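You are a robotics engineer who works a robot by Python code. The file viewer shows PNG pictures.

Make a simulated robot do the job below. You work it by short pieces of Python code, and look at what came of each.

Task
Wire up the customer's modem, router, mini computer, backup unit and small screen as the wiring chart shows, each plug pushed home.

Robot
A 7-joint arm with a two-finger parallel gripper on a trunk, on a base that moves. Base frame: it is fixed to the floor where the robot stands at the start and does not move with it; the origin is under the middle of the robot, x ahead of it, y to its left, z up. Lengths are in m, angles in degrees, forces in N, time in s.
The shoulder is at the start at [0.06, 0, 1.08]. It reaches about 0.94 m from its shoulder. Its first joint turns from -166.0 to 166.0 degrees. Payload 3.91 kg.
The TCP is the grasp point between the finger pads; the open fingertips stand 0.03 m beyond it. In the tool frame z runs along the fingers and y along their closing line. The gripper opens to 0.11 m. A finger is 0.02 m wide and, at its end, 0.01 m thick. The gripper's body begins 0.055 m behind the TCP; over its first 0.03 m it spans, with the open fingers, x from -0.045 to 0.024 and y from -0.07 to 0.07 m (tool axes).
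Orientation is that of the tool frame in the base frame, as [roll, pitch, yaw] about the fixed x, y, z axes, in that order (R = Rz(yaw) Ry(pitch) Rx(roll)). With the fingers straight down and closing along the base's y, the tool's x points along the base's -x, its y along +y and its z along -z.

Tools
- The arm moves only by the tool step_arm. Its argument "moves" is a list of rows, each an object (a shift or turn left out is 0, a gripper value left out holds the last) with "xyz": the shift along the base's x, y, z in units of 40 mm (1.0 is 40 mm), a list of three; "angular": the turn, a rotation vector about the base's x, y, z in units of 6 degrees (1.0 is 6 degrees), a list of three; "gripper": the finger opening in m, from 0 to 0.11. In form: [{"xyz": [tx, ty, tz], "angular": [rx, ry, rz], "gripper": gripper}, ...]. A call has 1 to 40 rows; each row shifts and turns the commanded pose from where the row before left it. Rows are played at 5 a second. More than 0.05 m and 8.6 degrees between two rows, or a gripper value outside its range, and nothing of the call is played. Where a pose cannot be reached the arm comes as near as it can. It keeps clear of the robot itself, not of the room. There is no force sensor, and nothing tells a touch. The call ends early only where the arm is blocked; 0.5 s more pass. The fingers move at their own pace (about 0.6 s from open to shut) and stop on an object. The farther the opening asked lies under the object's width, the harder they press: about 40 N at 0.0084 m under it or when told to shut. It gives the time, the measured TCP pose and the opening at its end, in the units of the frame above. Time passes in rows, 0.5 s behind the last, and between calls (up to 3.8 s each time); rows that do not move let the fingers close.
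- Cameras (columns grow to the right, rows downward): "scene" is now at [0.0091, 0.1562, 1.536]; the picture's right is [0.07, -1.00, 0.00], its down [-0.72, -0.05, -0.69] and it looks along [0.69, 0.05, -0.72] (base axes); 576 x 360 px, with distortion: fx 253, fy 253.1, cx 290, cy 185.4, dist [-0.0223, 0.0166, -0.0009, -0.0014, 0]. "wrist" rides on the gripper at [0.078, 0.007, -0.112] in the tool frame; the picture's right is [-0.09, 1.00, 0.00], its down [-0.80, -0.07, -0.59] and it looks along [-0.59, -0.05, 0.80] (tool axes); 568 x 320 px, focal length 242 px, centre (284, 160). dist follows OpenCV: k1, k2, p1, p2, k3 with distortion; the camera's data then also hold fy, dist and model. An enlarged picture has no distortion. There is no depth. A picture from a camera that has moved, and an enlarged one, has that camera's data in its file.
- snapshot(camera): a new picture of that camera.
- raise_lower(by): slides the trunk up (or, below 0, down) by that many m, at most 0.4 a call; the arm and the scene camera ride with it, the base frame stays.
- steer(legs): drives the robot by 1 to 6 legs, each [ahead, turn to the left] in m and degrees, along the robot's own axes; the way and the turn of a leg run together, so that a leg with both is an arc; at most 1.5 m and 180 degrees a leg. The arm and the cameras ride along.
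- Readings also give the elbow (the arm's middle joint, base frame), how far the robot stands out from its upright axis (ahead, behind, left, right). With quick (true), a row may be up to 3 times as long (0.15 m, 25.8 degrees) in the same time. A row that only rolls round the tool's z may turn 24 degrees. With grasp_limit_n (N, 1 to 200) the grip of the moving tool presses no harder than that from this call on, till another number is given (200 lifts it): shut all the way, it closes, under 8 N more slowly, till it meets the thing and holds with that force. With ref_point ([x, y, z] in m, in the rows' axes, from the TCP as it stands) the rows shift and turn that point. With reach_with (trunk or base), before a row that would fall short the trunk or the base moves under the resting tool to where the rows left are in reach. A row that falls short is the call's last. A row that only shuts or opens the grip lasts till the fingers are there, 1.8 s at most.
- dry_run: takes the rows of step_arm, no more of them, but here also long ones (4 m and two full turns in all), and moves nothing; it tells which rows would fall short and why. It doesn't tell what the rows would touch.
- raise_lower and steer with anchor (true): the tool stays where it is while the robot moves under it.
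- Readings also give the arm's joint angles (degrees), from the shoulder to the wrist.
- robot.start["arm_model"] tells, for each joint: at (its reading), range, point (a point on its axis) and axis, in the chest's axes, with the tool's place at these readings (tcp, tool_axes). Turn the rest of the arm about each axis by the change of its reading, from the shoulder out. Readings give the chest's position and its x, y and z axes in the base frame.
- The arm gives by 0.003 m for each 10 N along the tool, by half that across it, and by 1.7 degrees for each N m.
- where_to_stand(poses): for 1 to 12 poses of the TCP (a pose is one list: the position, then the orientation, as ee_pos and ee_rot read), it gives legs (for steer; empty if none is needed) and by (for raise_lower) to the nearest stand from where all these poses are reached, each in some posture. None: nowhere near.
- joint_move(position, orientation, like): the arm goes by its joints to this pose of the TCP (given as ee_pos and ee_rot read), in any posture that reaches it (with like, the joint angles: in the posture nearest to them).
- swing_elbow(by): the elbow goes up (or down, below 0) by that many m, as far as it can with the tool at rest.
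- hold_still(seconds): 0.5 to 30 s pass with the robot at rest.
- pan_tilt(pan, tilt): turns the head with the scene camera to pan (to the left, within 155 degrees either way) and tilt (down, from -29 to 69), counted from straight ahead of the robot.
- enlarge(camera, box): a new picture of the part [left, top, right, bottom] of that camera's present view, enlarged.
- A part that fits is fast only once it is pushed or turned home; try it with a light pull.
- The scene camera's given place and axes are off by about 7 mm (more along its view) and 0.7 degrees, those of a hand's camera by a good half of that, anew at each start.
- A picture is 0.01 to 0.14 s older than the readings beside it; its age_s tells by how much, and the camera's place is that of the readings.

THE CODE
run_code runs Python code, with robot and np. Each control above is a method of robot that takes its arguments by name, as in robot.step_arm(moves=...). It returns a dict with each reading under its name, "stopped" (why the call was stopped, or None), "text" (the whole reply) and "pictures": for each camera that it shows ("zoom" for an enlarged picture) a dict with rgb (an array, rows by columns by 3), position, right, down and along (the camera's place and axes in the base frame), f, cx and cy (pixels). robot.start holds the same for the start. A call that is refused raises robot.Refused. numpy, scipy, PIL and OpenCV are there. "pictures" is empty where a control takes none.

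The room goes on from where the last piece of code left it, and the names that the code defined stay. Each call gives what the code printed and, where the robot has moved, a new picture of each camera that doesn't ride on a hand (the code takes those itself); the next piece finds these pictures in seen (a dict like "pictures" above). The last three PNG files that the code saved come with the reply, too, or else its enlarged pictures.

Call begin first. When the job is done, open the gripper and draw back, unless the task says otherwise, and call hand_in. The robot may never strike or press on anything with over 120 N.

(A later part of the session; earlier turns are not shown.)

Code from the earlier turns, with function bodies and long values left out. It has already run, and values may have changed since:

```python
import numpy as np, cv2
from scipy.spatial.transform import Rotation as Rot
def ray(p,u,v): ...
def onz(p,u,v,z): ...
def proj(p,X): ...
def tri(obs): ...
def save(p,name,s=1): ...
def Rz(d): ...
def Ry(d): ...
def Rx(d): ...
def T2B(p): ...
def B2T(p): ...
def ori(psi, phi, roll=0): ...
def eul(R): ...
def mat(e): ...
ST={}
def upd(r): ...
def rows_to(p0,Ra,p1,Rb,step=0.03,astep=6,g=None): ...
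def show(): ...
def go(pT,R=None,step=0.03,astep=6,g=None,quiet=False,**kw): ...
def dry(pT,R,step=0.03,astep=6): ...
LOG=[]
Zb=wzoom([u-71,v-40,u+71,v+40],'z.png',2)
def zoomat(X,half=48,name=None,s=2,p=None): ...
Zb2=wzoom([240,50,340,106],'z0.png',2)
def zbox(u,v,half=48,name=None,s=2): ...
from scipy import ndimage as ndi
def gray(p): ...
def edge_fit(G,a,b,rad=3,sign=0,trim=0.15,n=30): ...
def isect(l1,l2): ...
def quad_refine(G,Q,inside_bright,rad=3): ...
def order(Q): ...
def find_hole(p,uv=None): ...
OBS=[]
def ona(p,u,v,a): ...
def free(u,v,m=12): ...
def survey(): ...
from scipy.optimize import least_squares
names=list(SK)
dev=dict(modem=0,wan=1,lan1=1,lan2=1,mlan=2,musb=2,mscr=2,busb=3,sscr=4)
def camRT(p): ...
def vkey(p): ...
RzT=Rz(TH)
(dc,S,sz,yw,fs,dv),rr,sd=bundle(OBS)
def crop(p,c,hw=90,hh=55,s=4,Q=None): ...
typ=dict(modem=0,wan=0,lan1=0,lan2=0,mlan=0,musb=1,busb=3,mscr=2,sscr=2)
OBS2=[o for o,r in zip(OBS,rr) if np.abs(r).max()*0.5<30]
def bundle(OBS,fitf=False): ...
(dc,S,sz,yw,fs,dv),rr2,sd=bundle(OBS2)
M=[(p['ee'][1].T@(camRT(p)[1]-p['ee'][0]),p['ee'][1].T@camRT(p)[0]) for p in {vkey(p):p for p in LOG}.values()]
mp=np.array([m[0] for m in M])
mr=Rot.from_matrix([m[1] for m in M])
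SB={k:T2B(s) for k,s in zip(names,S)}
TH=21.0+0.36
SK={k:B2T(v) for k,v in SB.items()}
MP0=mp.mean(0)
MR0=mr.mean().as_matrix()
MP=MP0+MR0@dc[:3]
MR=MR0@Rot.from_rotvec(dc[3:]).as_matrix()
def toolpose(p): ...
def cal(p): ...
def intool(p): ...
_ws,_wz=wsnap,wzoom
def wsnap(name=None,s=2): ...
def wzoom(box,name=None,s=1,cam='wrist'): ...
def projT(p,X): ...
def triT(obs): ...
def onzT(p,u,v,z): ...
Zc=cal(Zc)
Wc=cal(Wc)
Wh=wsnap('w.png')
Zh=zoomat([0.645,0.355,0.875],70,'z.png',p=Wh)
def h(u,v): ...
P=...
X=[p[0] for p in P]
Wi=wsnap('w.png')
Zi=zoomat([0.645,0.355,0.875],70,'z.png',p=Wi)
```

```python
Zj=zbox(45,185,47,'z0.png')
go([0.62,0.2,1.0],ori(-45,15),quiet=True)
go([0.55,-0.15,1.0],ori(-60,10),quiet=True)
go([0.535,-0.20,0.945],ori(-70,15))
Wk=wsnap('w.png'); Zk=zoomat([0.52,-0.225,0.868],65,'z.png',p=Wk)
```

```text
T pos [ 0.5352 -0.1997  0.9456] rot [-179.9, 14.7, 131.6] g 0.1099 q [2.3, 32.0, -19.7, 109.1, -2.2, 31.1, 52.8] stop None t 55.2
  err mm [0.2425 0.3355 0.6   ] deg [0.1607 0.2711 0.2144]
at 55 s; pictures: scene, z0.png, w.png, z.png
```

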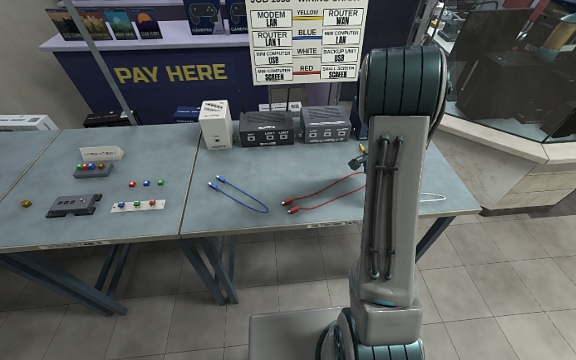

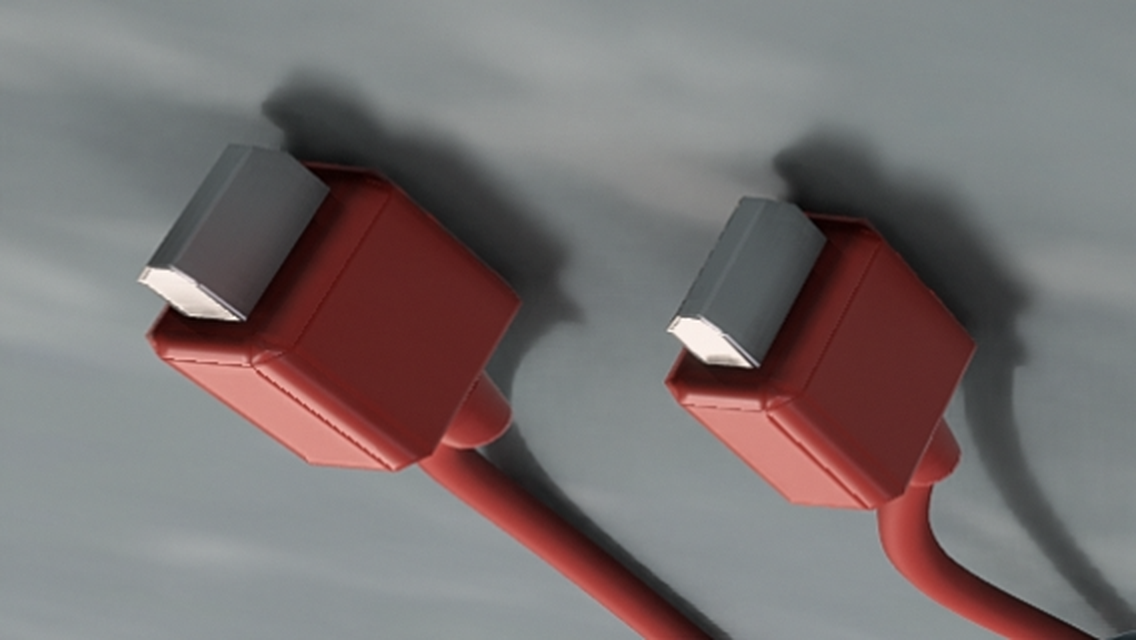

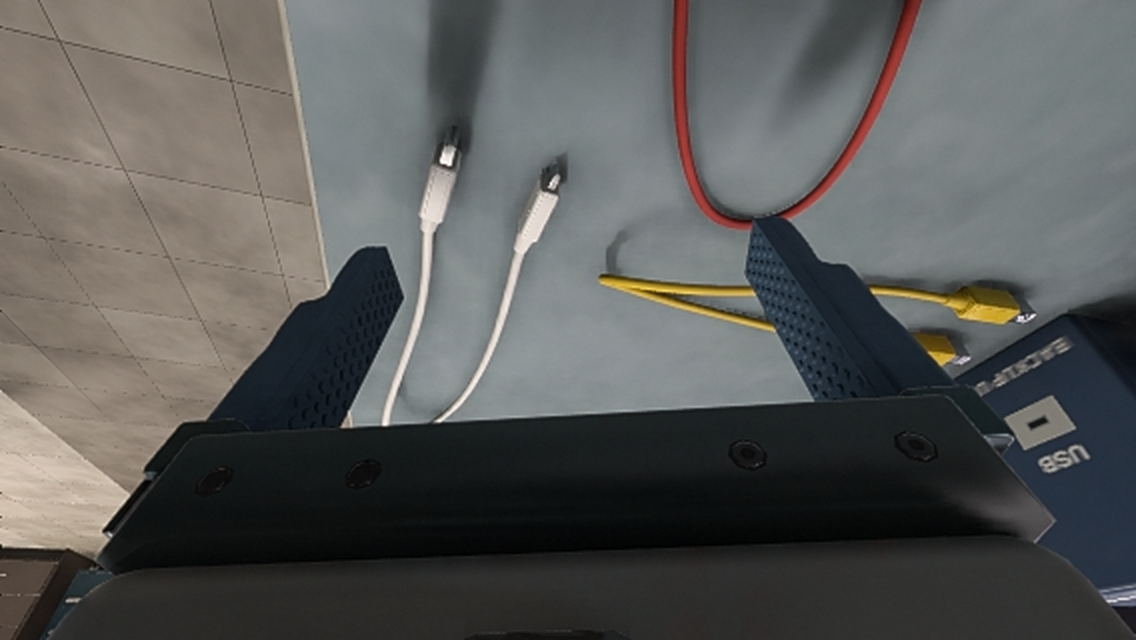

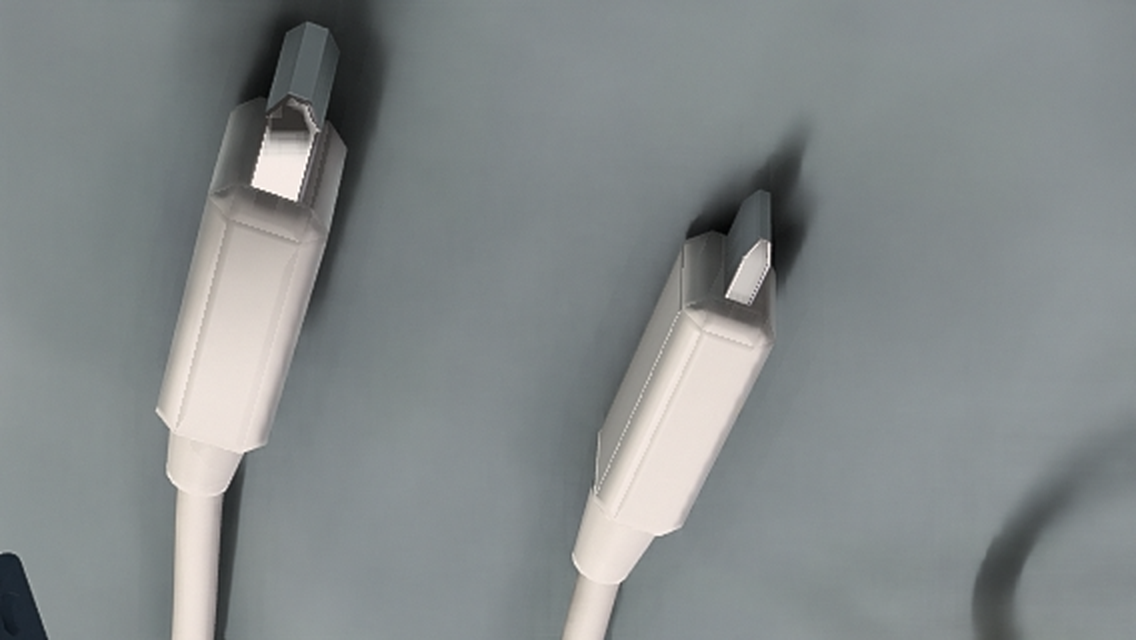

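```python
from scipy.spatial import ConvexHull
import itertools
# plug frame: x insertion direction, y wide, z thin; origin at centre of the body's front face. dims in m
DK=['L','W','H','c','l','w','t','cl','cw','ct']
DIM=dict(lan=np.array([30,16,13,1.8,14,12,8,2.2,2,2])*1e-3, hdmi=np.array([30,20,12,1.8,12,14,4.6,2,1.5,1.5])*1e-3,
         usba=np.array([30,16,9,1.8,12,12,4.6,2,1.5,1.5])*1e-3, usbc=np.array([28,13,8,1.8,8,8.4,2.6,2,1,1])*1e-3)
def verts(d):
    L,W,H,c,l,w,t,cl,cw,ct=d;B=[];Tp=[]
    for sx,sy,sz in itertools.product((-1,1),repeat=3):
        B+=[(-L/2+sx*L/2,sy*(W/2-c),sz*(H/2-c)),(-L/2+sx*(L/2-c),sy*W/2,sz*(H/2-c)),(-L/2+sx*(L/2-c),sy*(W/2-c),sz*H/2)]
    for sy,sz in itertools.product((-1,1),repeat=2):
        Tp+=[(0,sy*w/2,sz*t/2),(l-cl,sy*w/2,sz*t/2),(l,sy*(w/2-cw),sz*(t/2-ct))]
    a=np.arange(10)*np.pi/5
    Rl=[(-L,0.004*np.cos(k),0.004*np.sin(k)) for k in a]+[(-L-0.035,0.004*np.cos(k),0.004*np.sin(k)) for k in a]
    return [np.array(B),np.array(Tp),np.array(Rl)]
def topo(V):
    hl=ConvexHull(V);E={}
    for f,(s,eq) in enumerate(zip(hl.simplices,hl.equations)):
        for i,j in ((0,1),(1,2),(0,2)): E.setdefault(tuple(sorted((s[i],s[j]))),[]).append(eq)
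    return [(k,v) for k,v in E.items() if v[0][:3]@v[1][:3]<0.999],hl.equations
def hidden(o,P,eqs,m=0.0001):
    D=P-o;num=-(eqs[:,:3]@o+eqs[:,3]+m);den=D@eqs[:,:3].T
    with np.errstate(divide='ignore',invalid='ignore'): t=num[None]/den
    tin=np.where(den<0,t,-1e9).max(1);tout=np.where(den>0,t,1e9).min(1)
    return (tin<tout)&(tin<0.9999)
def projN(p,X):
    c=(X-p['position'])@np.array([p['right'],p['down'],p['along']]).T
    return np.c_[p['cx']+p['f']*c[:,0]/c[:,2],p['cy']+p['f']*c[:,1]/c[:,2]]
def samples(p,pos,R,d,occ=(),sp=5):
    Vs=verts(d);tp=[topo(V) for V in Vs];o=R.T@(p['position']-pos);out=[]
    for pi in (0,1):
        for (i,j),(e1,e2) in tp[pi][0]:
            f1=e1[:3]@o+e1[3]>0;f2=e2[:3]@o+e2[3]>0
            if not(f1 or f2) or (pi==0 and f1 and f2): continue
            if pi==1 and abs(Vs[1][i][0])+abs(Vs[1][j][0])<1e-9: continue
            uv=projN(p,Vs[pi][[i,j]]@R.T+pos);ln=np.linalg.norm(uv[1]-uv[0]);n=int(ln/sp)
            if n<1: continue
            s=(np.arange(n)+0.5)/n;P=Vs[pi][i]+s[:,None]*(Vs[pi][j]-Vs[pi][i]);ok=np.ones(n,bool)
            for pj in range(3):
                if pj!=pi: ok&=~hidden(o,P,tp[pj][1])
            for eqs in occ: ok&=~hidden(p['position'],P@R.T+pos,eqs)
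            t=(uv[1]-uv[0])/ln
            out+=[(pi,i,j,k,-t[1],t[0]) for k in s[ok]]
    return np.array(out)
def spts(Sm,pos,R,d):
    Vs=verts(d);V=np.vstack(Vs[:2]);off=Sm[:,0].astype(int)*24
    A=V[off+Sm[:,1].astype(int)];B=V[off+Sm[:,2].astype(int)]
    return (A+Sm[:,3:4]*(B-A))@R.T+pos
def feat(p):
    if 'F' not in p:
        I=cv2.GaussianBlur(p['rgb'].astype(np.float32),(0,0),0.8)+8;Lg=np.log(I);m=Lg.mean(2,keepdims=True)
        p['F']=np.dstack([m,(Lg-m)*2.0])
    return p['F']
def search(p,Sm,uv,rad):
    F=feat(p);s=np.arange(-rad,rad+0.01,0.5);P=uv[:,None]+s[None,:,None]*Sm[:,None,4:6]
    ok=(P[...,0].min(1)>1)&(P[...,1].min(1)>1)&(P[...,0].max(1)<F.shape[1]-2)&(P[...,1].max(1)<F.shape[0]-2)
    v=np.stack([ndi.map_coordinates(F[...,c],[P[...,1],P[...,0]],order=1,mode='nearest') for c in range(4)],-1)
    g=np.gradient(v,axis=1);g[Sm[:,0]==0,:,0]*=0.5;g=np.linalg.norm(g,axis=2)
    gw=np.minimum(g,0.08+0.2*g)*np.exp(-0.5*(s/rad*1.2)**2);i=np.clip(gw.argmax(1),1,len(s)-2);k=np.arange(len(i))
    a,b,c=g[k,i-1],g[k,i],g[k,i+1];off=np.clip(0.5*(a-c)/np.minimum(a-2*b+c,-1e-9),-1,1)
    return uv+((s[i]+0.5*off)[:,None])*Sm[:,4:6],ok*np.clip(b/0.03,0,1)*(b>0.008)
def fitplug(pics,pos,R,d,fitd=False,rads=(14,10,7,5,3,2,2),occ=(),prior=None,shift=False):
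    # base-frame pose; shift: let each later picture have a small shift of its own
    d=d.copy();d0=d.copy();sh=np.zeros((len(pics),3))
    for rad in rads:
        data=[]
        for k,p in enumerate(pics):
            Sm=samples(p,pos+sh[k],R,d,occ);uv=projN(p,spts(Sm,pos+sh[k],R,d));q,w=search(p,Sm,uv,rad);data.append((Sm,q,w))
        fd=fitd and rad<8
        def un(x): return pos+x[:3]*1e-3,R@Rot.from_rotvec(x[3:6]*0.02).as_matrix(),(d+x[6:16]*1e-3 if fd else d),sh+(x[16:].reshape(-1,3)*1e-3 if shift else 0)
        def res(x):
            p1,R1,d1,s1=un(x)
            r=[w*((projN(p,spts(Sm,p1+s1[k],R1,d1))-q)*Sm[:,4:6]).sum(1) for k,(p,(Sm,q,w)) in enumerate(zip(pics,data))]
            r+=[(d1-d0)/0.002,x[6:]*1e-3,x[:6]*0.05*rad,s1.ravel()/0.0003]
            if prior is not None: r.append(prior(p1,R1))
            return np.concatenate(r)
        sol=least_squares(res,np.zeros(16+3*len(pics)),loss='soft_l1' if rad>5 else 'cauchy',f_scale=max(0.5,rad/5),max_nfev=15)
        pos,R,d,sh=un(sol.x)
    n=sum(len(x[0]) for x in data);w=np.concatenate([x[2] for x in data]);e=np.abs(sol.fun[:n])[w>0.5]
    return dict(pos=pos,R=R,d=d,sh=sh,inl=float((e<0.7).sum()/n),n=n)
def overlay(p,f,k=0,s=2,occ=(),gam=0.8):
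    im=cv2.resize(((p['rgb']/255.)**gam*255).astype(np.uint8),None,fx=s,fy=s,interpolation=cv2.INTER_CUBIC)
    pos=f['pos']+(f['sh'][k] if 'sh' in f else 0)
    Sm=samples(p,pos,f['R'],f['d'],occ,3)
    for u in projN(p,spts(Sm,pos,f['R'],f['d'])): cv2.circle(im,(int(round((u[0]+.5)*s-.5)),int(round((u[1]+.5)*s-.5))),1,(0,255,0),-1)
    return im
def plugR(psi,roll,pitch=0): return Rz(TH+psi)@Ry(-pitch)@Rx(roll)
def plugang(R):
    e=Rot.from_matrix(Rz(-TH)@R).as_euler('xyz',degrees=True);return dict(psi=round(e[2],1),roll=round(e[0],1),pitch=round(-e[1],1))
def desc(f): print('pos',B2T(f['pos']),plugang(f['R']),'inl',round(f['inl'],2),f['n'])
f=fitplug([Zc,Zh,Zi],T2B([0.6572,0.3388,0.8693]),plugR(48,90),DIM['lan'],True,shift=True)
desc(f);print(dict(zip(DK,np.round(f['d']*1000,2))),f['sh']*1000)
save(np.vstack([overlay(p,f,k) for k,p in enumerate([Zc,Zh,Zi])]),'z.png')
```

```text
pos [0.6565 0.3391 0.87  ] {'psi': np.float64(50.3), 'roll': np.float64(89.4), 'pitch': np.float64(0.1)} inl 0.85 374
{'L': np.float64(27.73), 'W': np.float64(15.04), 'H': np.float64(13.11), 'c': np.float64(1.89), 'l': np.float64(13.42), 'w': np.float64(12.25), 't': np.float64(7.69), 'cl': np.float64(2.05), 'cw': np.float64(1.58), 'ct': np.float64(3.73)} [[ 1.2911  0.0099 -0.0144]
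 [-0.8612 -0.0817 -0.0364]
 [ 0.0082  0.0622  0.4069]]
at 55 s; pictures: z.png
```

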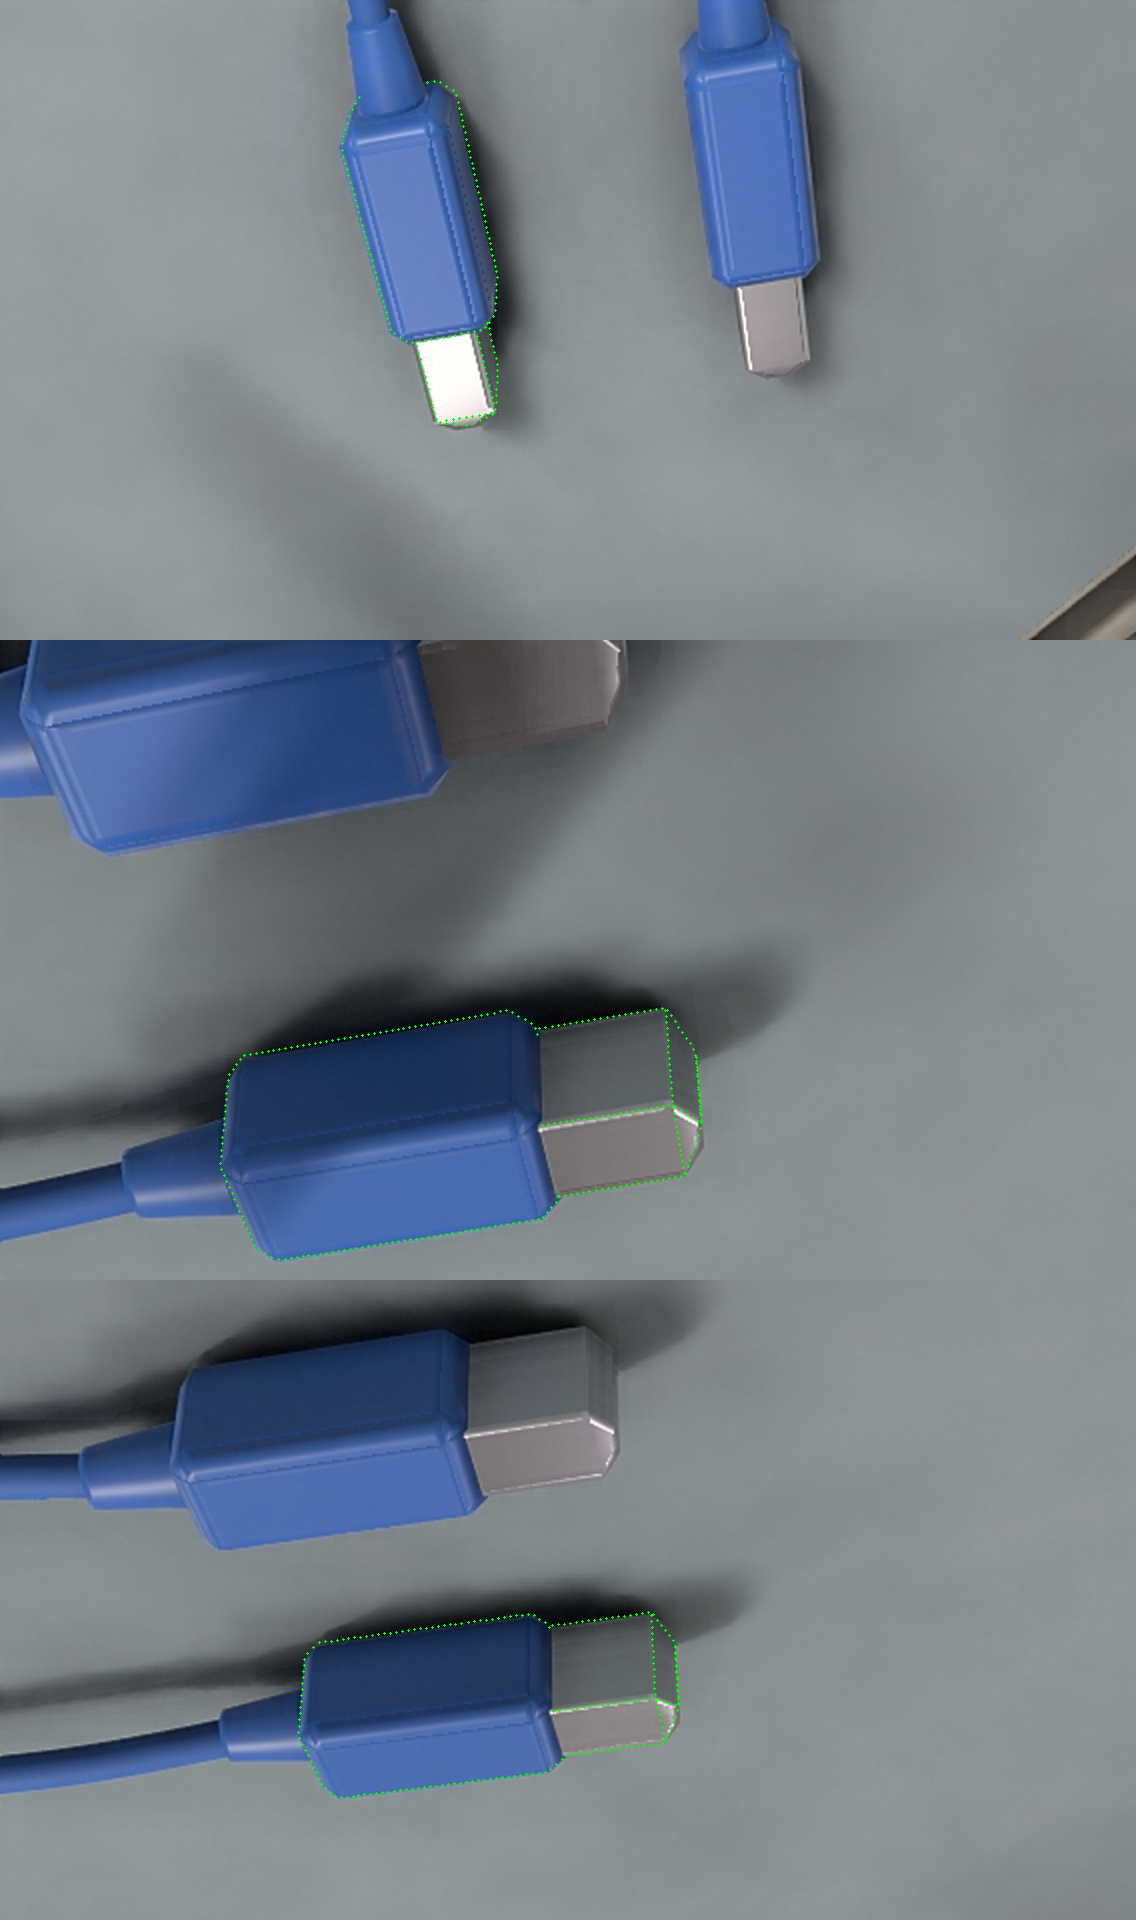

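```python
DIM['lan']=np.array([28,15,13,1.9,14,12,8,2.4,0.8,2.4])*1e-3
f2=fitplug([Zc,Zh,Zi],T2B([0.6572-0.034,0.3388+0.026,0.870]),plugR(50,90),DIM['lan'],True,shift=True,rads=(25,20,14,10,7,5,3,2,2))
desc(f2);print(dict(zip(DK,np.round(f2['d']*1000,2).tolist())),f2['sh']*1000)
go([0.56,-0.20,0.96],ori(-70,15),quiet=True)
F1=zbox(190,140,47);F2=zbox(382,125,47)
save(np.vstack([crop(F1,(284,160),284,160,2),crop(F2,(284,160),284,160,2)]),'z.png')
```

```text
pos [0.6253 0.3646 0.8703] {'psi': np.float64(51.1), 'roll': np.float64(93.6), 'pitch': np.float64(0.7)} inl 0.62 451
{'L': 27.49, 'W': 15.01, 'H': 12.46, 'c': 1.56, 'l': 13.89, 'w': 11.19, 't': 7.73, 'cl': 2.06, 'cw': 1.07, 'ct': 3.79} [[ 1.1663 -0.0063 -0.0168]
 [-1.3643  0.0859 -0.0249]
 [-0.0027 -0.0717  0.0444]]
at 56 s; pictures: scene, z.png
```

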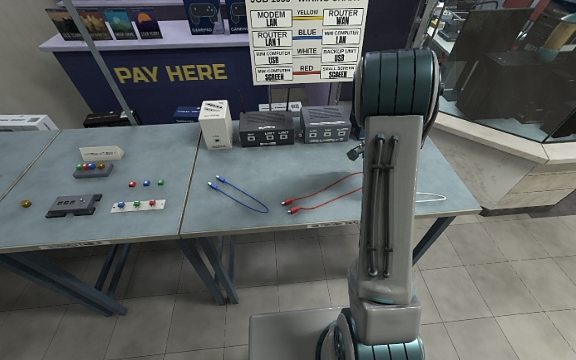

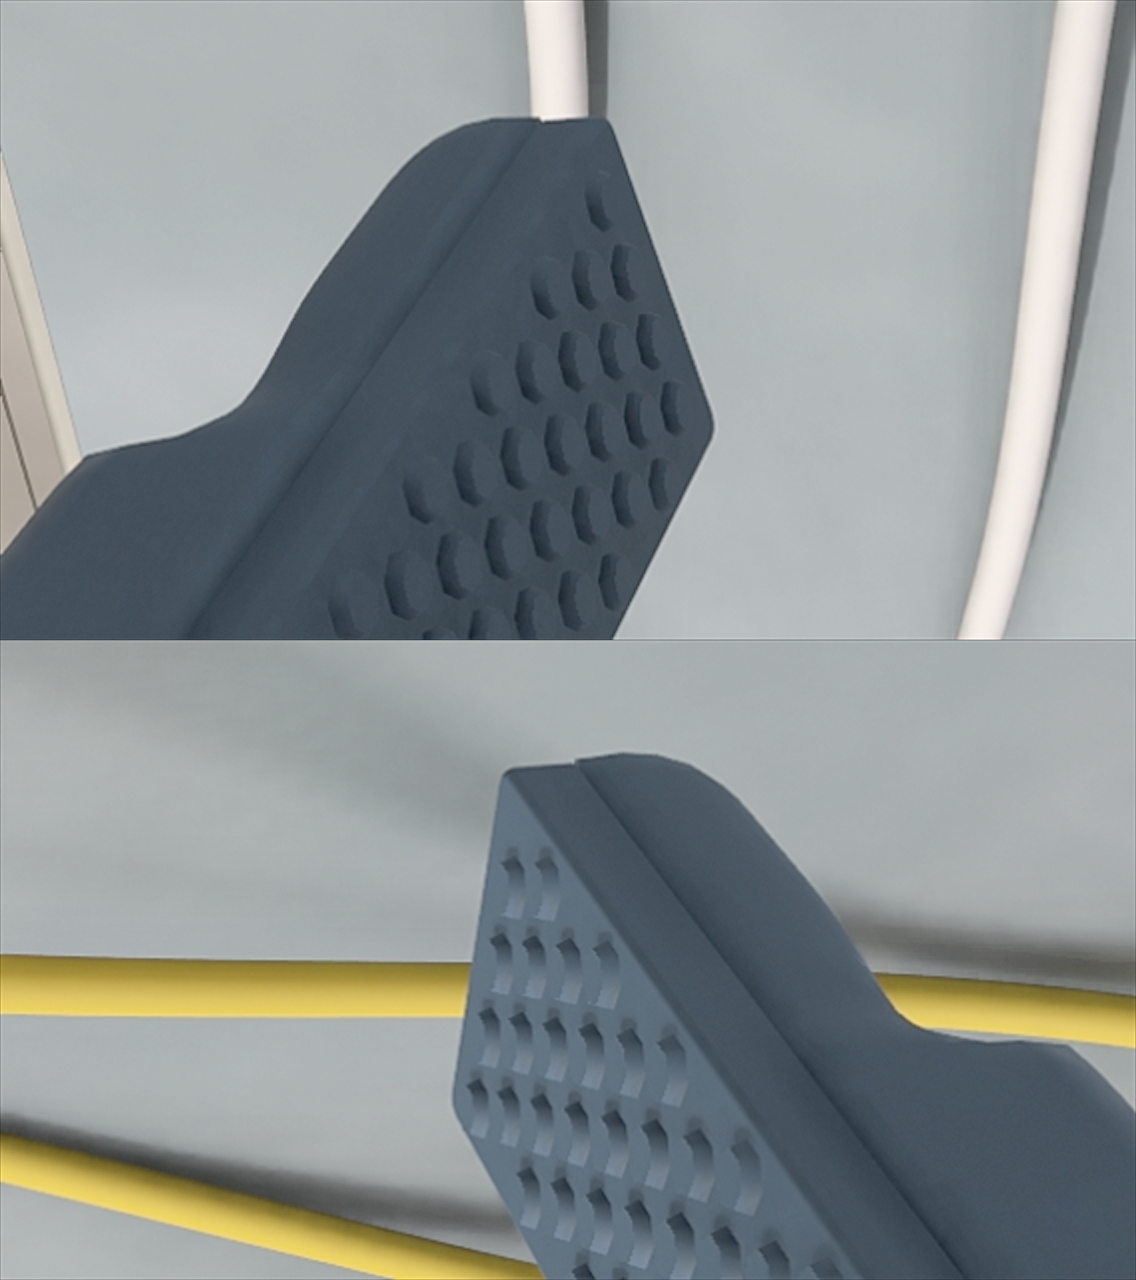

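```python
def ony(p,u,v,y):
    o,d=ray(intool(p),u,v);return o+d*(y-o[1])/d[1]
for p,pts,y in ((F1,[(608,117),(716,430),(612,638)],-0.055),(F2,[(502,768-640),(451,1108-640),(545,1278-640)],0.055)):
    for q in pts: print(ony(p,*h(*q),y)*1000)
# outer edges of the fingers
for p,pts in ((F1,[(540,120),(490,119),(400,176),(245,404),(88,456)]),(F2,[(577,122),(630,113),(725,150),(905,377),(1068,406)])):
    for q in pts:
        o,d=ray(intool(p),*h(*q));print('   at x=+10mm',(o+d*(0.0105-o[0])/d[0])*1000)
```

```text
[ 11.0812 -55.      23.2824]
[ -7.8414 -55.      23.139 ]
[ -7.7269 -55.       4.8468]
[ 9.8034 55.     25.8136]
[-9.6135 55.     25.6881]
[-9.579  55.      9.8259]
   at x=+10mm [ 10.5    -59.1727  24.7079]
   at x=+10mm [ 10.5    -61.9724  25.2559]
   at x=+10mm [ 10.5    -64.6368  19.7514]
   at x=+10mm [ 10.5    -63.997   -0.6817]
   at x=+10mm [ 10.5    -69.5829  -4.0191]
   at x=+10mm [10.5    58.0629 24.4308]
   at x=+10mm [10.5    60.7531 24.9583]
   at x=+10mm [10.5    63.6165 20.3188]
   at x=+10mm [10.5    63.2632 -1.1644]
   at x=+10mm [10.5    68.4236 -4.2799]
at 56 s; pictures: none, as the robot has not moved
```

```python
FT=0.0245; FC=np.array([0.0009,-0.0005,0]); ZT=0.8625
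DIM['lan']=np.array([28,15,13,1.9,14,12,8,2.4,1.0,2.6])*1e-3
e,R=toolpose(F1);CMD={'p':e.copy(),'R':R.copy()};DR=[]
def play(poses,g=None,quiet=False,step=0.03,astep=6,**kw):
    # poses: list of (position in table frame, R[, gripper])
    rows=[];p0,Ra=CMD['p'],CMD['R'];ends=[]
    for ps in poses:
        p1=T2B(ps[0]);Rb=ps[1];gg=ps[2] if len(ps)>2 else g
        rows+=rows_to(p0,Ra,p1,Rb,step,astep,gg);p0,Ra=p1,Rb
    for i in range(0,len(rows),40):
        r=upd(robot.step_arm(moves=rows[i:i+40],**kw))
        if r['stopped']:
            print('STOPPED',r['text']);CMD['p'],CMD['R']=ST['p'].copy(),ST['R'].copy();raise RuntimeError('stopped')
    CMD['p'],CMD['R']=p0,Ra
    ep=B2T(ST['p']-p0)*1000;er=B2T(Rot.from_matrix(ST['R']@Ra.T).as_rotvec(degrees=True));DR.append(np.r_[ep,er])
    if not quiet: print('at',B2T(ST['p']),'off mm',ep.round(1),'deg',er.round(1),'g',ST['g'],'q',ST['q'],'t',r['t'])
    return r
def go(pT,R=None,**kw): return play([(np.array(pT,float),CMD['R'] if R is None else R)],**kw)
def cpos(): return B2T(CMD['p'])
go([0.50,-0.235,0.94],ori(0,20))
Wl=wsnap(); Zl=zoomat([0.52,-0.228,0.87],60,'z1.png',p=Wl)
go([0.52,-0.22,0.98],ori(30,5))
go([0.52,-0.22,0.94],ori(60,0))
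Wm=wsnap(); Zm=zoomat([0.52,-0.228,0.87],60,'z2.png',p=Wm)
go([0.52,-0.1,1.0],ori(40,0))
go([0.50,0.085,0.945],ori(30,20))
Wn=wsnap(); Zn=zoomat([0.515,0.085,0.872],65,'z3.png',p=Wn)
```

```text
at [ 0.4987 -0.2323  0.9419] off mm [-1.3  2.7  1.9] deg [0.2 0.1 0.4] g 0.1099 q [53.5, 29.5, 26.3, 118.3, -5.5, 17.9, -28.1] t 58.7
at [ 0.5184 -0.2175  0.9815] off mm [-1.6  2.5  1.5] deg [0.2 0.4 0.3] g 0.1099 q [50.4, 32.2, 31.5, 103.8, -16.7, 46.5, -42.8] t 60.3
at [ 0.5191 -0.2176  0.9414] off mm [-0.9  2.4  1.4] deg [-0.2  0.3  0.1] g 0.1099 q [49.4, 37.9, 33.4, 103.4, -27.8, 47.4, -62.9] t 62.0
at [ 0.5192 -0.0969  1.0023] off mm [-0.8  3.1  2.3] deg [-0.1  0.4 -0.1] g 0.1099 q [37.3, 26.8, 32.8, 108.7, -18.6, 50.3, -35.7] t 63.4
at [0.4986 0.0875 0.9464] off mm [-1.4  2.5  1.4] deg [0.3 0.5 0. ] g 0.1099 q [17.1, 23.7, 29.5, 128.1, -17.0, 13.2, -6.1] t 65.3
at 65 s; pictures: scene, z1.png, z2.png, z3.png
```

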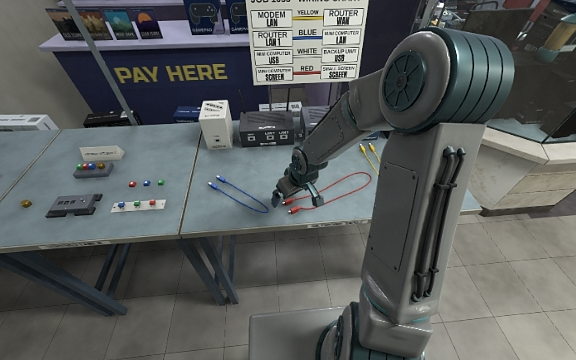

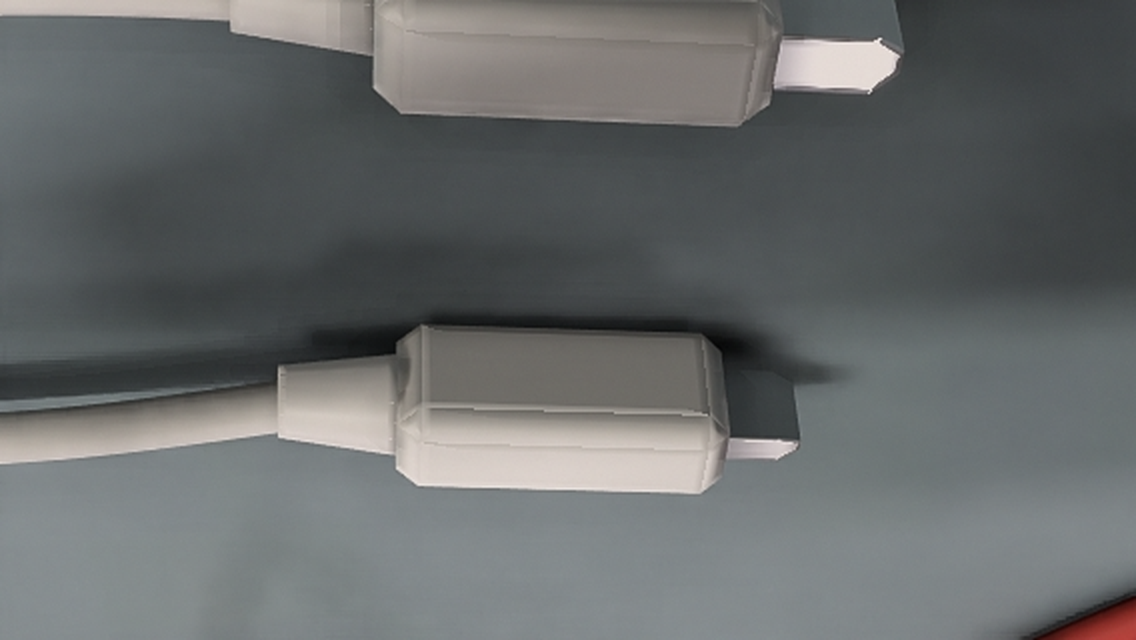

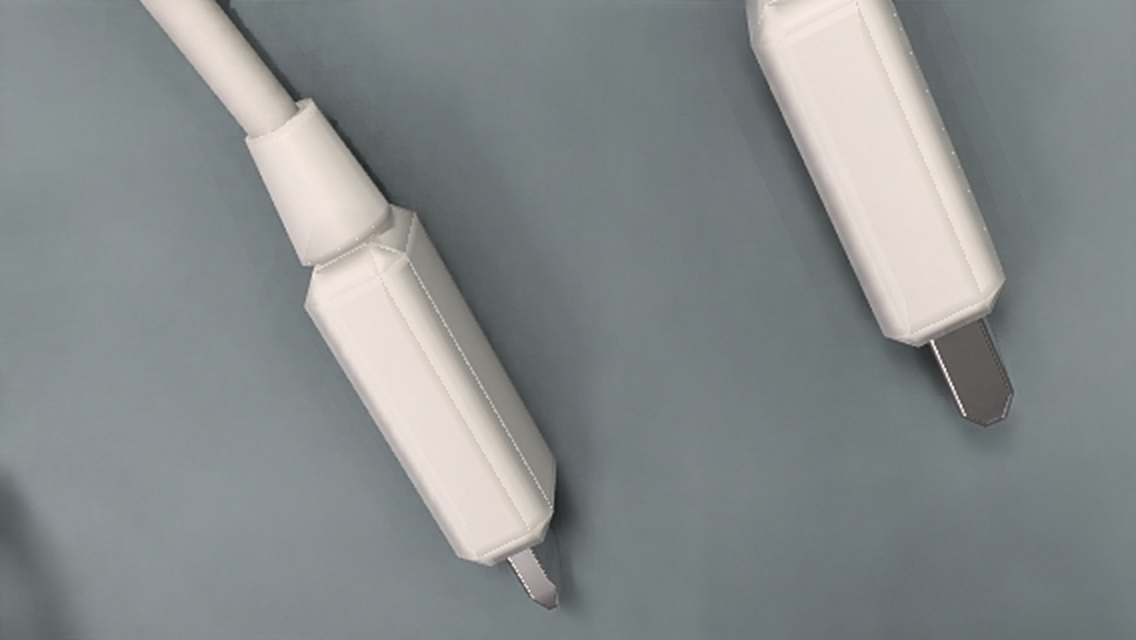

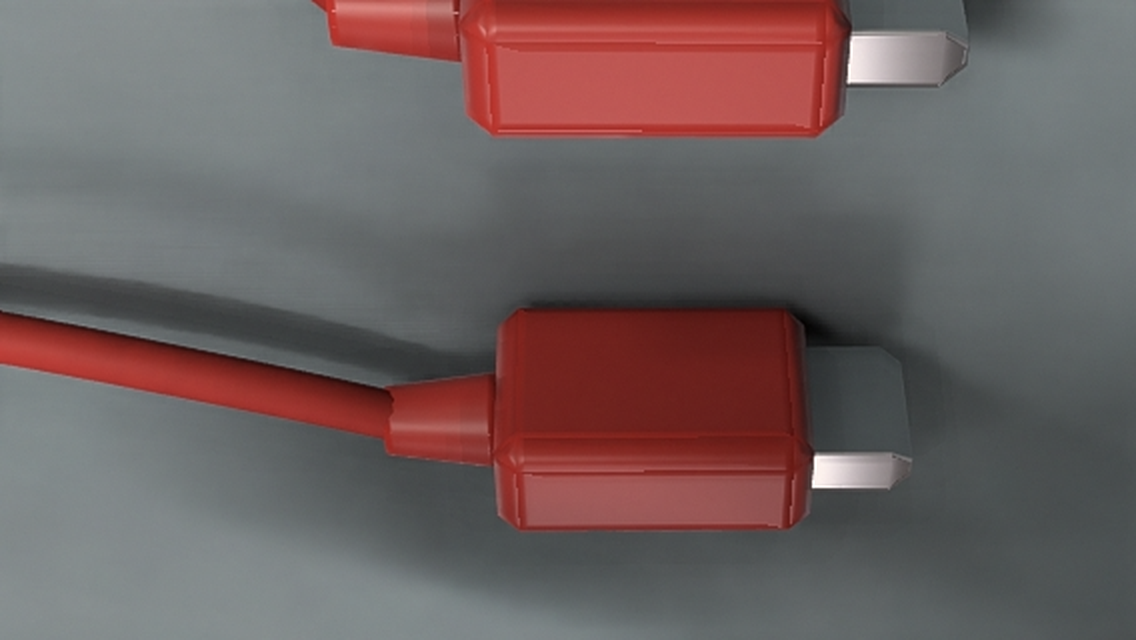

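```python
def recenter():
    m=np.mean(DR,0);CMD['p']=CMD['p']+T2B(m[:3])/1000;CMD['R']=Rot.from_rotvec(T2B(m[3:]),degrees=True).as_matrix()@CMD['R'];DR.clear();print('recentred',m)
recenter()
def init2(p,tipuv,backuv,z,roll):
    a=onzT(p,*h(*tipuv),z);b=onzT(p,*h(*backuv),z);return a,np.degrees(np.arctan2(*(a-b)[1::-1]))
def pdim(f): print(dict(zip(DK,np.round(f['d']*1000,1).tolist())),f['sh'].round(4).tolist())
Zb=cal(Zb);Zb2=cal(Zb2)
a,ps=init2(Zn,(812,470),(500,500),ZT+0.018,90);a[2]=ZT+0.0105;print(a,ps)
fr1=fitplug([Zn,Zb],T2B(a),plugR(120,90),np.array([30,21,11,1.9,10,14,4.6,2,1.2,1.5])*1e-3,True,shift=True,rads=(20,14,10,7,7,5,3,2,2));desc(fr1);pdim(fr1)
a,ps=init2(Zm,(518,553),(345,270),ZT+0.011,90);a[2]=ZT+0.0065;print(a,ps)
fw1=fitplug([Zm,Zl,Zk],T2B(a),plugR(ps,90),np.array([28,13,8.5,1.9,7,8.4,2.6,1.5,1,0.8])*1e-3,True,shift=True,rads=(20,14,10,7,7,5,3,2,2));desc(fw1);pdim(fw1)
a,ps=init2(Zm,(958,329),(810,30),ZT+0.014,90);a[2]=ZT+0.008;print(a,ps)
fw2=fitplug([Zm,Zl,Zk],T2B(a),plugR(ps,90),np.array([30,16,9.5,1.9,10,12,4.6,2,1,1.5])*1e-3,True,shift=True,rads=(20,14,10,7,7,5,3,2,2));desc(fw2);pdim(fw2)
save(np.vstack([np.hstack([overlay(Zn,fr1,0,1),overlay(Zb,fr1,1,1)]),np.hstack([overlay(Zm,fw1,0,1),overlay(Zl,fw1,1,1)]),np.hstack([overlay(Zk,fw1,2,1),overlay(Zk,fw2,2,1)]),np.hstack([overlay(Zm,fw2,0,1),overlay(Zl,fw2,1,1)])]),'z.png')
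```

```text
recentred [-1.1899  2.6523  1.7     0.0852  0.3452  0.1542]
[0.5151 0.1084 0.873 ] 120.80044373691061
pos [0.5187 0.1092 0.8701] {'psi': np.float64(113.8), 'roll': np.float64(91.5), 'pitch': np.float64(-0.2)} inl 0.79 268
{'L': 28.2, 'W': 22.4, 'H': 9.9, 'c': 1.9, 'l': 11.0, 'w': 13.9, 't': 4.5, 'cl': 1.5, 'cw': 0.8, 'ct': 1.4} [[-0.0007, -0.0, 0.0], [0.0, 0.0, -0.0]]
[ 0.5344 -0.2151  0.869 ] 82.87435902964852
pos [ 0.5338 -0.2156  0.8686] {'psi': np.float64(82.1), 'roll': np.float64(89.4), 'pitch': np.float64(-0.1)} inl 0.82 331
{'L': 28.3, 'W': 14.3, 'H': 9.1, 'c': 2.0, 'l': 6.5, 'w': 8.5, 't': 2.4, 'cl': 0.2, 'cw': 0.6, 'ct': 0.7} [[0.0006, 0.0007, -0.0], [-0.001, -0.0, 0.0001], [-0.0, -0.0, -0.0]]
[ 0.4939 -0.2121  0.8705] 84.49435547846178
pos [ 0.4935 -0.2124  0.8702] {'psi': np.float64(82.0), 'roll': np.float64(89.8), 'pitch': np.float64(0.2)} inl 0.63 440
{'L': 28.3, 'W': 17.2, 'H': 10.1, 'c': 2.0, 'l': 9.1, 'w': 12.4, 't': 4.2, 'cl': 1.5, 'cw': 0.8, 'ct': 1.2} [[0.0006, 0.0004, -0.0], [-0.001, -0.0, -0.0], [-0.0, -0.0, 0.0]]
at 65 s; pictures: z.png
```

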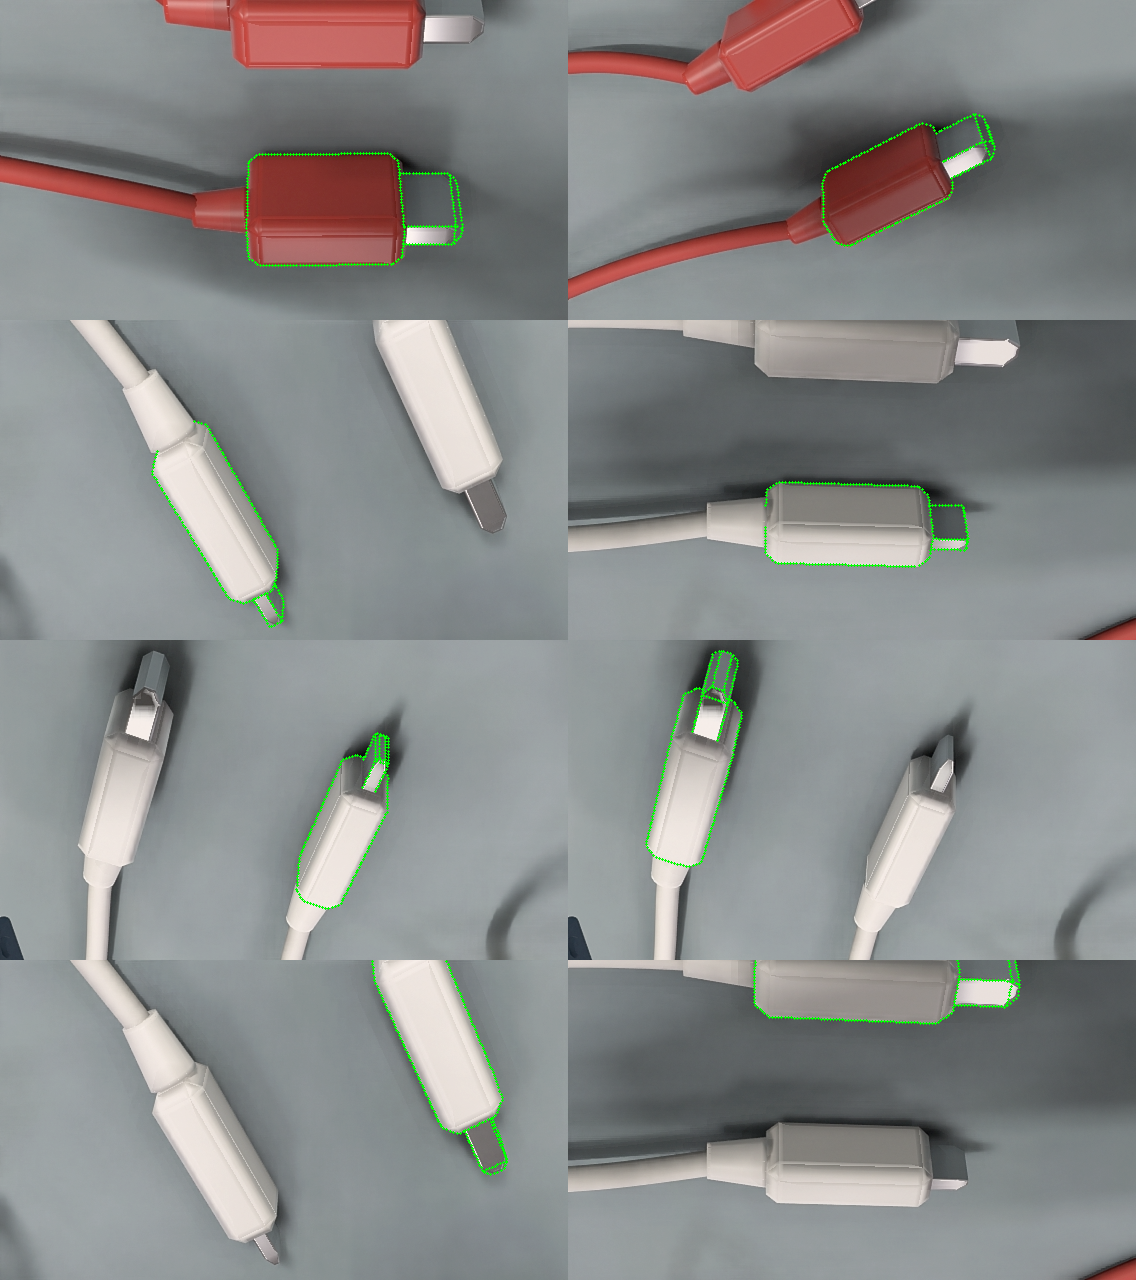

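```python
ZT=0.862
DIM['hdmi']=np.array([28,22,10,1.9,10.5,14,4.5,1.8,0.8,1.4])*1e-3
DIM['usba']=np.array([28,17,10,1.9,9.5,12,4.5,1.8,0.8,1.4])*1e-3
DIM['usbc']=np.array([28,14,9,1.9,6.7,8.4,2.5,1.0,0.6,0.7])*1e-3
def toolpose(p):
    C,o=camRT(p);R1=C@MR0.T;e1=o-R1@MP0
    e2,R2=p['ee']
    return (e1+e2+CMD['p'])/3,Rot.from_matrix([R1,R2,CMD['R']]).mean().as_matrix()
def tcp_for(ptT,R,tl):  # TCP (table frame) that puts the tool point tl at ptT
    return np.array(ptT)-B2T(R@np.array(tl))
def hv(psi): return np.array([np.cos(np.radians(psi)),np.sin(np.radians(psi)),0]),np.array([-np.sin(np.radians(psi)),np.cos(np.radians(psi)),0])
def topple_path(f,side,g=0.06,drop=0.004,rho_end=75,gap=0.004,extra=0.0015,back=0.014,flip=False):
    d=f['d'];W,H=d[1],d[2];psi=plugang(f['R'])['psi'];fw,lf=hv(psi)
    c=B2T(f['pos'])-fw*back;c[2]=ZT;R=ori(psi+(180 if flip else 0),0)
    tl=FC+np.array([0,-side*g/2*(-1 if flip else 1),FT]);hc=W-drop
    pts=[(-H/2-gap,hc+0.02),(-H/2-gap,hc)]
    for rho in np.radians(np.arange(0,rho_end+1,7.5)):
        y,z=-H,hc;pts.append((H/2+y*np.cos(rho)+z*np.sin(rho)+extra*min(1,rho/0.5),-y*np.sin(rho)+z*np.cos(rho)))
    return [(tcp_for(c+lf*side*y+[0,0,z],R,tl),R) for y,z in pts]
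f2['d']=DIM['lan']
P=topple_path(f2,+1)
go([0.55,0.2,0.98],ori(45,5))
play([(P[0][0]+[0,0,0.04],P[0][1])],g=0.06)
play(P[:1])
Wo=wsnap(); Zo=zoomat(B2T(f2['pos'])+[-0.004,-0.015,0.005],75,p=Wo)
def tabprior(hc,w=0.0005):
    return lambda p,R: np.r_[(p[2]-ZT-hc)/w,R[2,0]/0.01]
f2b=fitplug([Zo],f2['pos'],f2['R'],DIM['lan'],prior=tabprior(0.0075));desc(f2b)
save(overlay(Zo,f2b),'z.png')
```

```text
at [0.5514 0.1993 0.9773] off mm [ 1.4 -0.7 -2.7] deg [-0.3 -0.   0.2] g 0.1099 q [0.3, 34.1, 30.0, 100.7, -20.7, 46.1, -6.9] t 66.7
at [0.6039 0.3648 0.9576] off mm [ 2.4 -2.2  0.1] deg [-0.2  0.   0.2] g 0.0601 q [-21.0, 55.1, 27.3, 63.4, -24.2, 66.8, -4.3] t 68.3
at [0.6027 0.3677 0.9157] off mm [ 1.2  0.8 -1.8] deg [-0.1 -0.   0.2] g 0.0601 q [-20.6, 58.2, 27.9, 64.9, -26.6, 62.9, -2.8] t 69.3
pos [0.6261 0.3649 0.8695] {'psi': np.float64(50.9), 'roll': np.float64(91.8), 'pitch': np.float64(-0.0)} inl 0.74 121
at 69 s; pictures: scene, z.png
```

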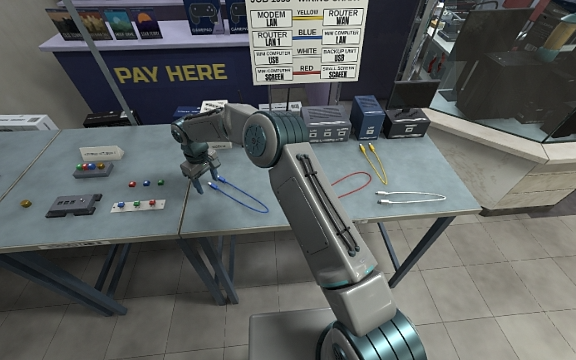

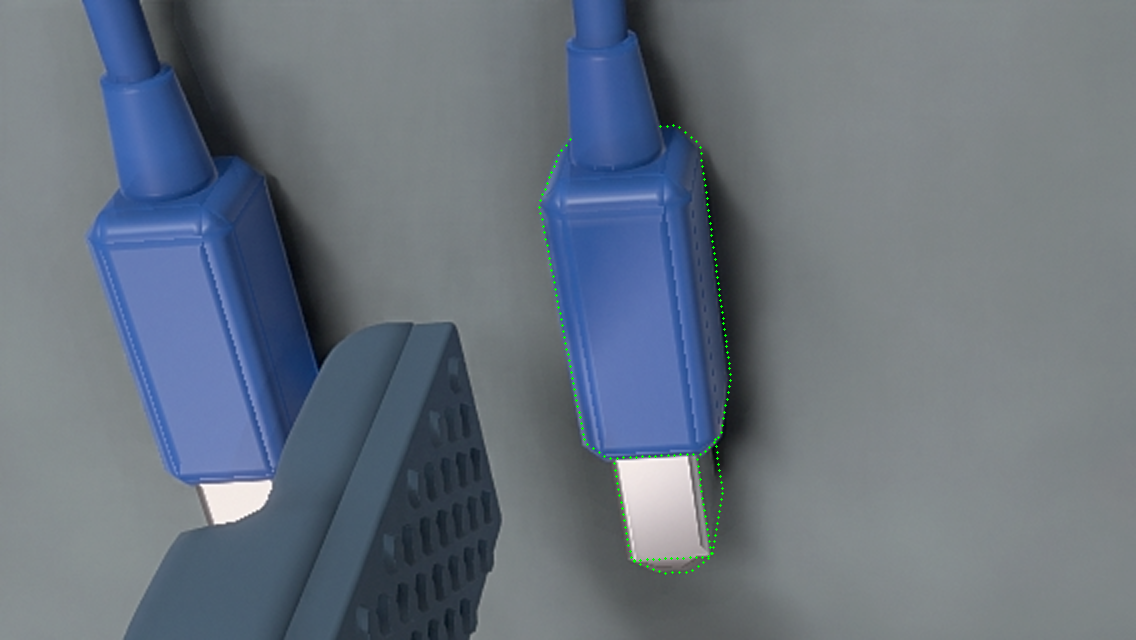

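```python
P=topple_path(f2b,+1)
cen=B2T(f2b['pos'])+[-0.012,0.0,0.002]
ims=[]
play(P[:2],step=0.008);ims.append(zoomat(cen,70)['rgb'])
play(P[2:6],step=0.008);ims.append(zoomat(cen,70)['rgb'])
play(P[6:10],step=0.008);ims.append(zoomat(cen,70)['rgb'])
play(P[10:],step=0.008);ims.append(zoomat(cen,70)['rgb'])
def grid(ims,n=2):
    ims=list(ims)
    while len(ims)%n: ims.append(np.zeros_like(ims[0]))
    return np.vstack([np.hstack(ims[i:i+n]) for i in range(0,len(ims),n)])
save(grid(ims),'z.png')
```

```text
at [0.6033 0.367  0.8975] off mm [ 1.  -0.3  0. ] deg [-0.1 -0.1 -0.1] g 0.0601 q [-20.9, 59.7, 27.2, 65.1, -26.8, 61.1, -2.1] t 70.5
at [0.5964 0.3743 0.9017] off mm [2.1 0.4 0.1] deg [-0.1 -0.1 -0.1] g 0.0601 q [-21.6, 58.9, 27.2, 66.0, -26.7, 61.0, -1.2] t 71.6
at [0.5892 0.3792 0.9032] off mm [ 1.8 -0.3 -0.3] deg [-0.1 -0.1 -0.1] g 0.0601 q [-22.1, 58.4, 27.2, 66.6, -26.6, 60.8, -0.4] t 72.7
at [0.5858 0.3821 0.9014] off mm [ 3.4 -1.5 -0.5] deg [-0.  -0.2 -0.2] g 0.0607 q [-22.6, 58.2, 27.1, 67.1, -26.7, 60.5, 0.3] t 73.7
at 74 s; pictures: scene, z.png
```

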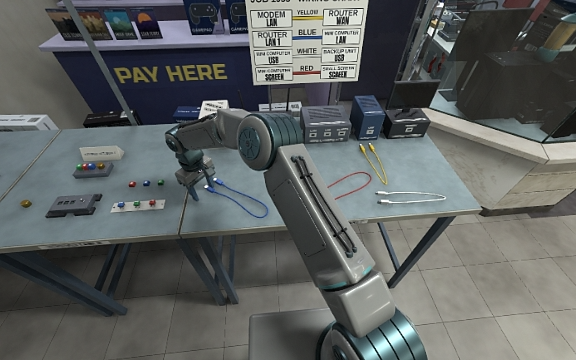

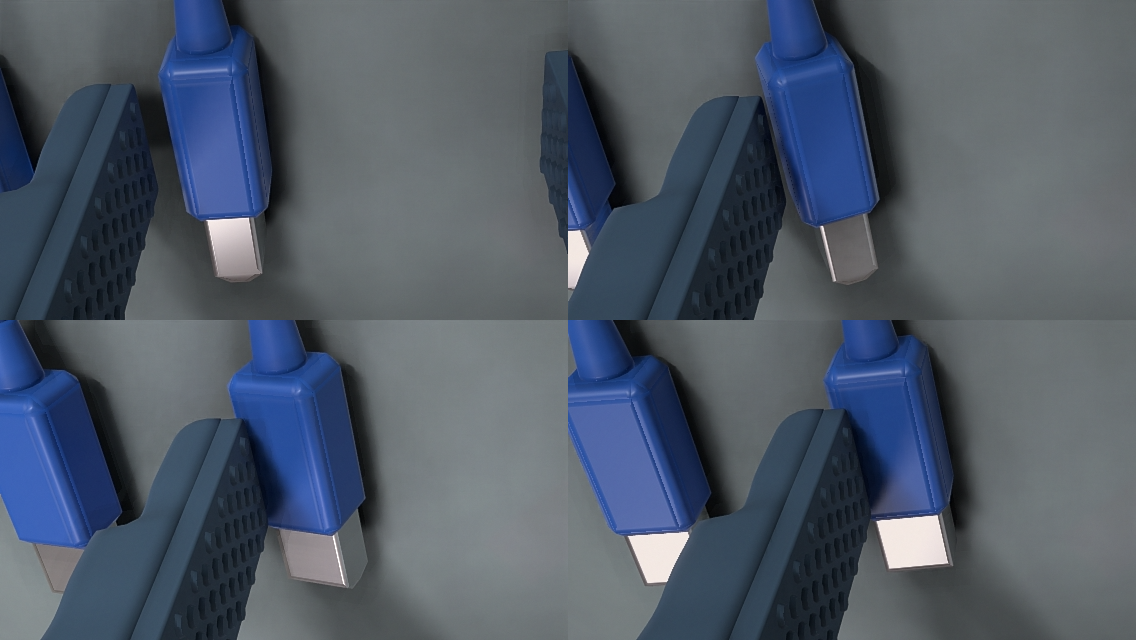

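```python
go(cpos()+[0,0,0.012],step=0.004)
go(cpos()+[0.012,-0.01,0.03],g=0.11)
Wp=wsnap('w.png');Zp=zoomat(cen,75,'z.png',p=Wp)
Sz=wzoom([190,160,286,220],'s.png',cam='scene')
```

```text
at [0.585  0.3838 0.915 ] off mm [2.6 0.2 1.1] deg [-0.1 -0.1 -0.1] g 0.0604 q [-22.6, 57.3, 27.4, 67.1, -26.2, 61.5, 0.1] t 74.8
at [0.5959 0.3731 0.9429] off mm [ 1.6 -0.5 -1. ] deg [-0.1 -0.  -0.1] g 0.1102 q [-21.4, 55.8, 27.8, 64.8, -25.3, 65.1, -2.1] t 75.7
at 76 s; pictures: scene, w.png, z.png, s.png
```

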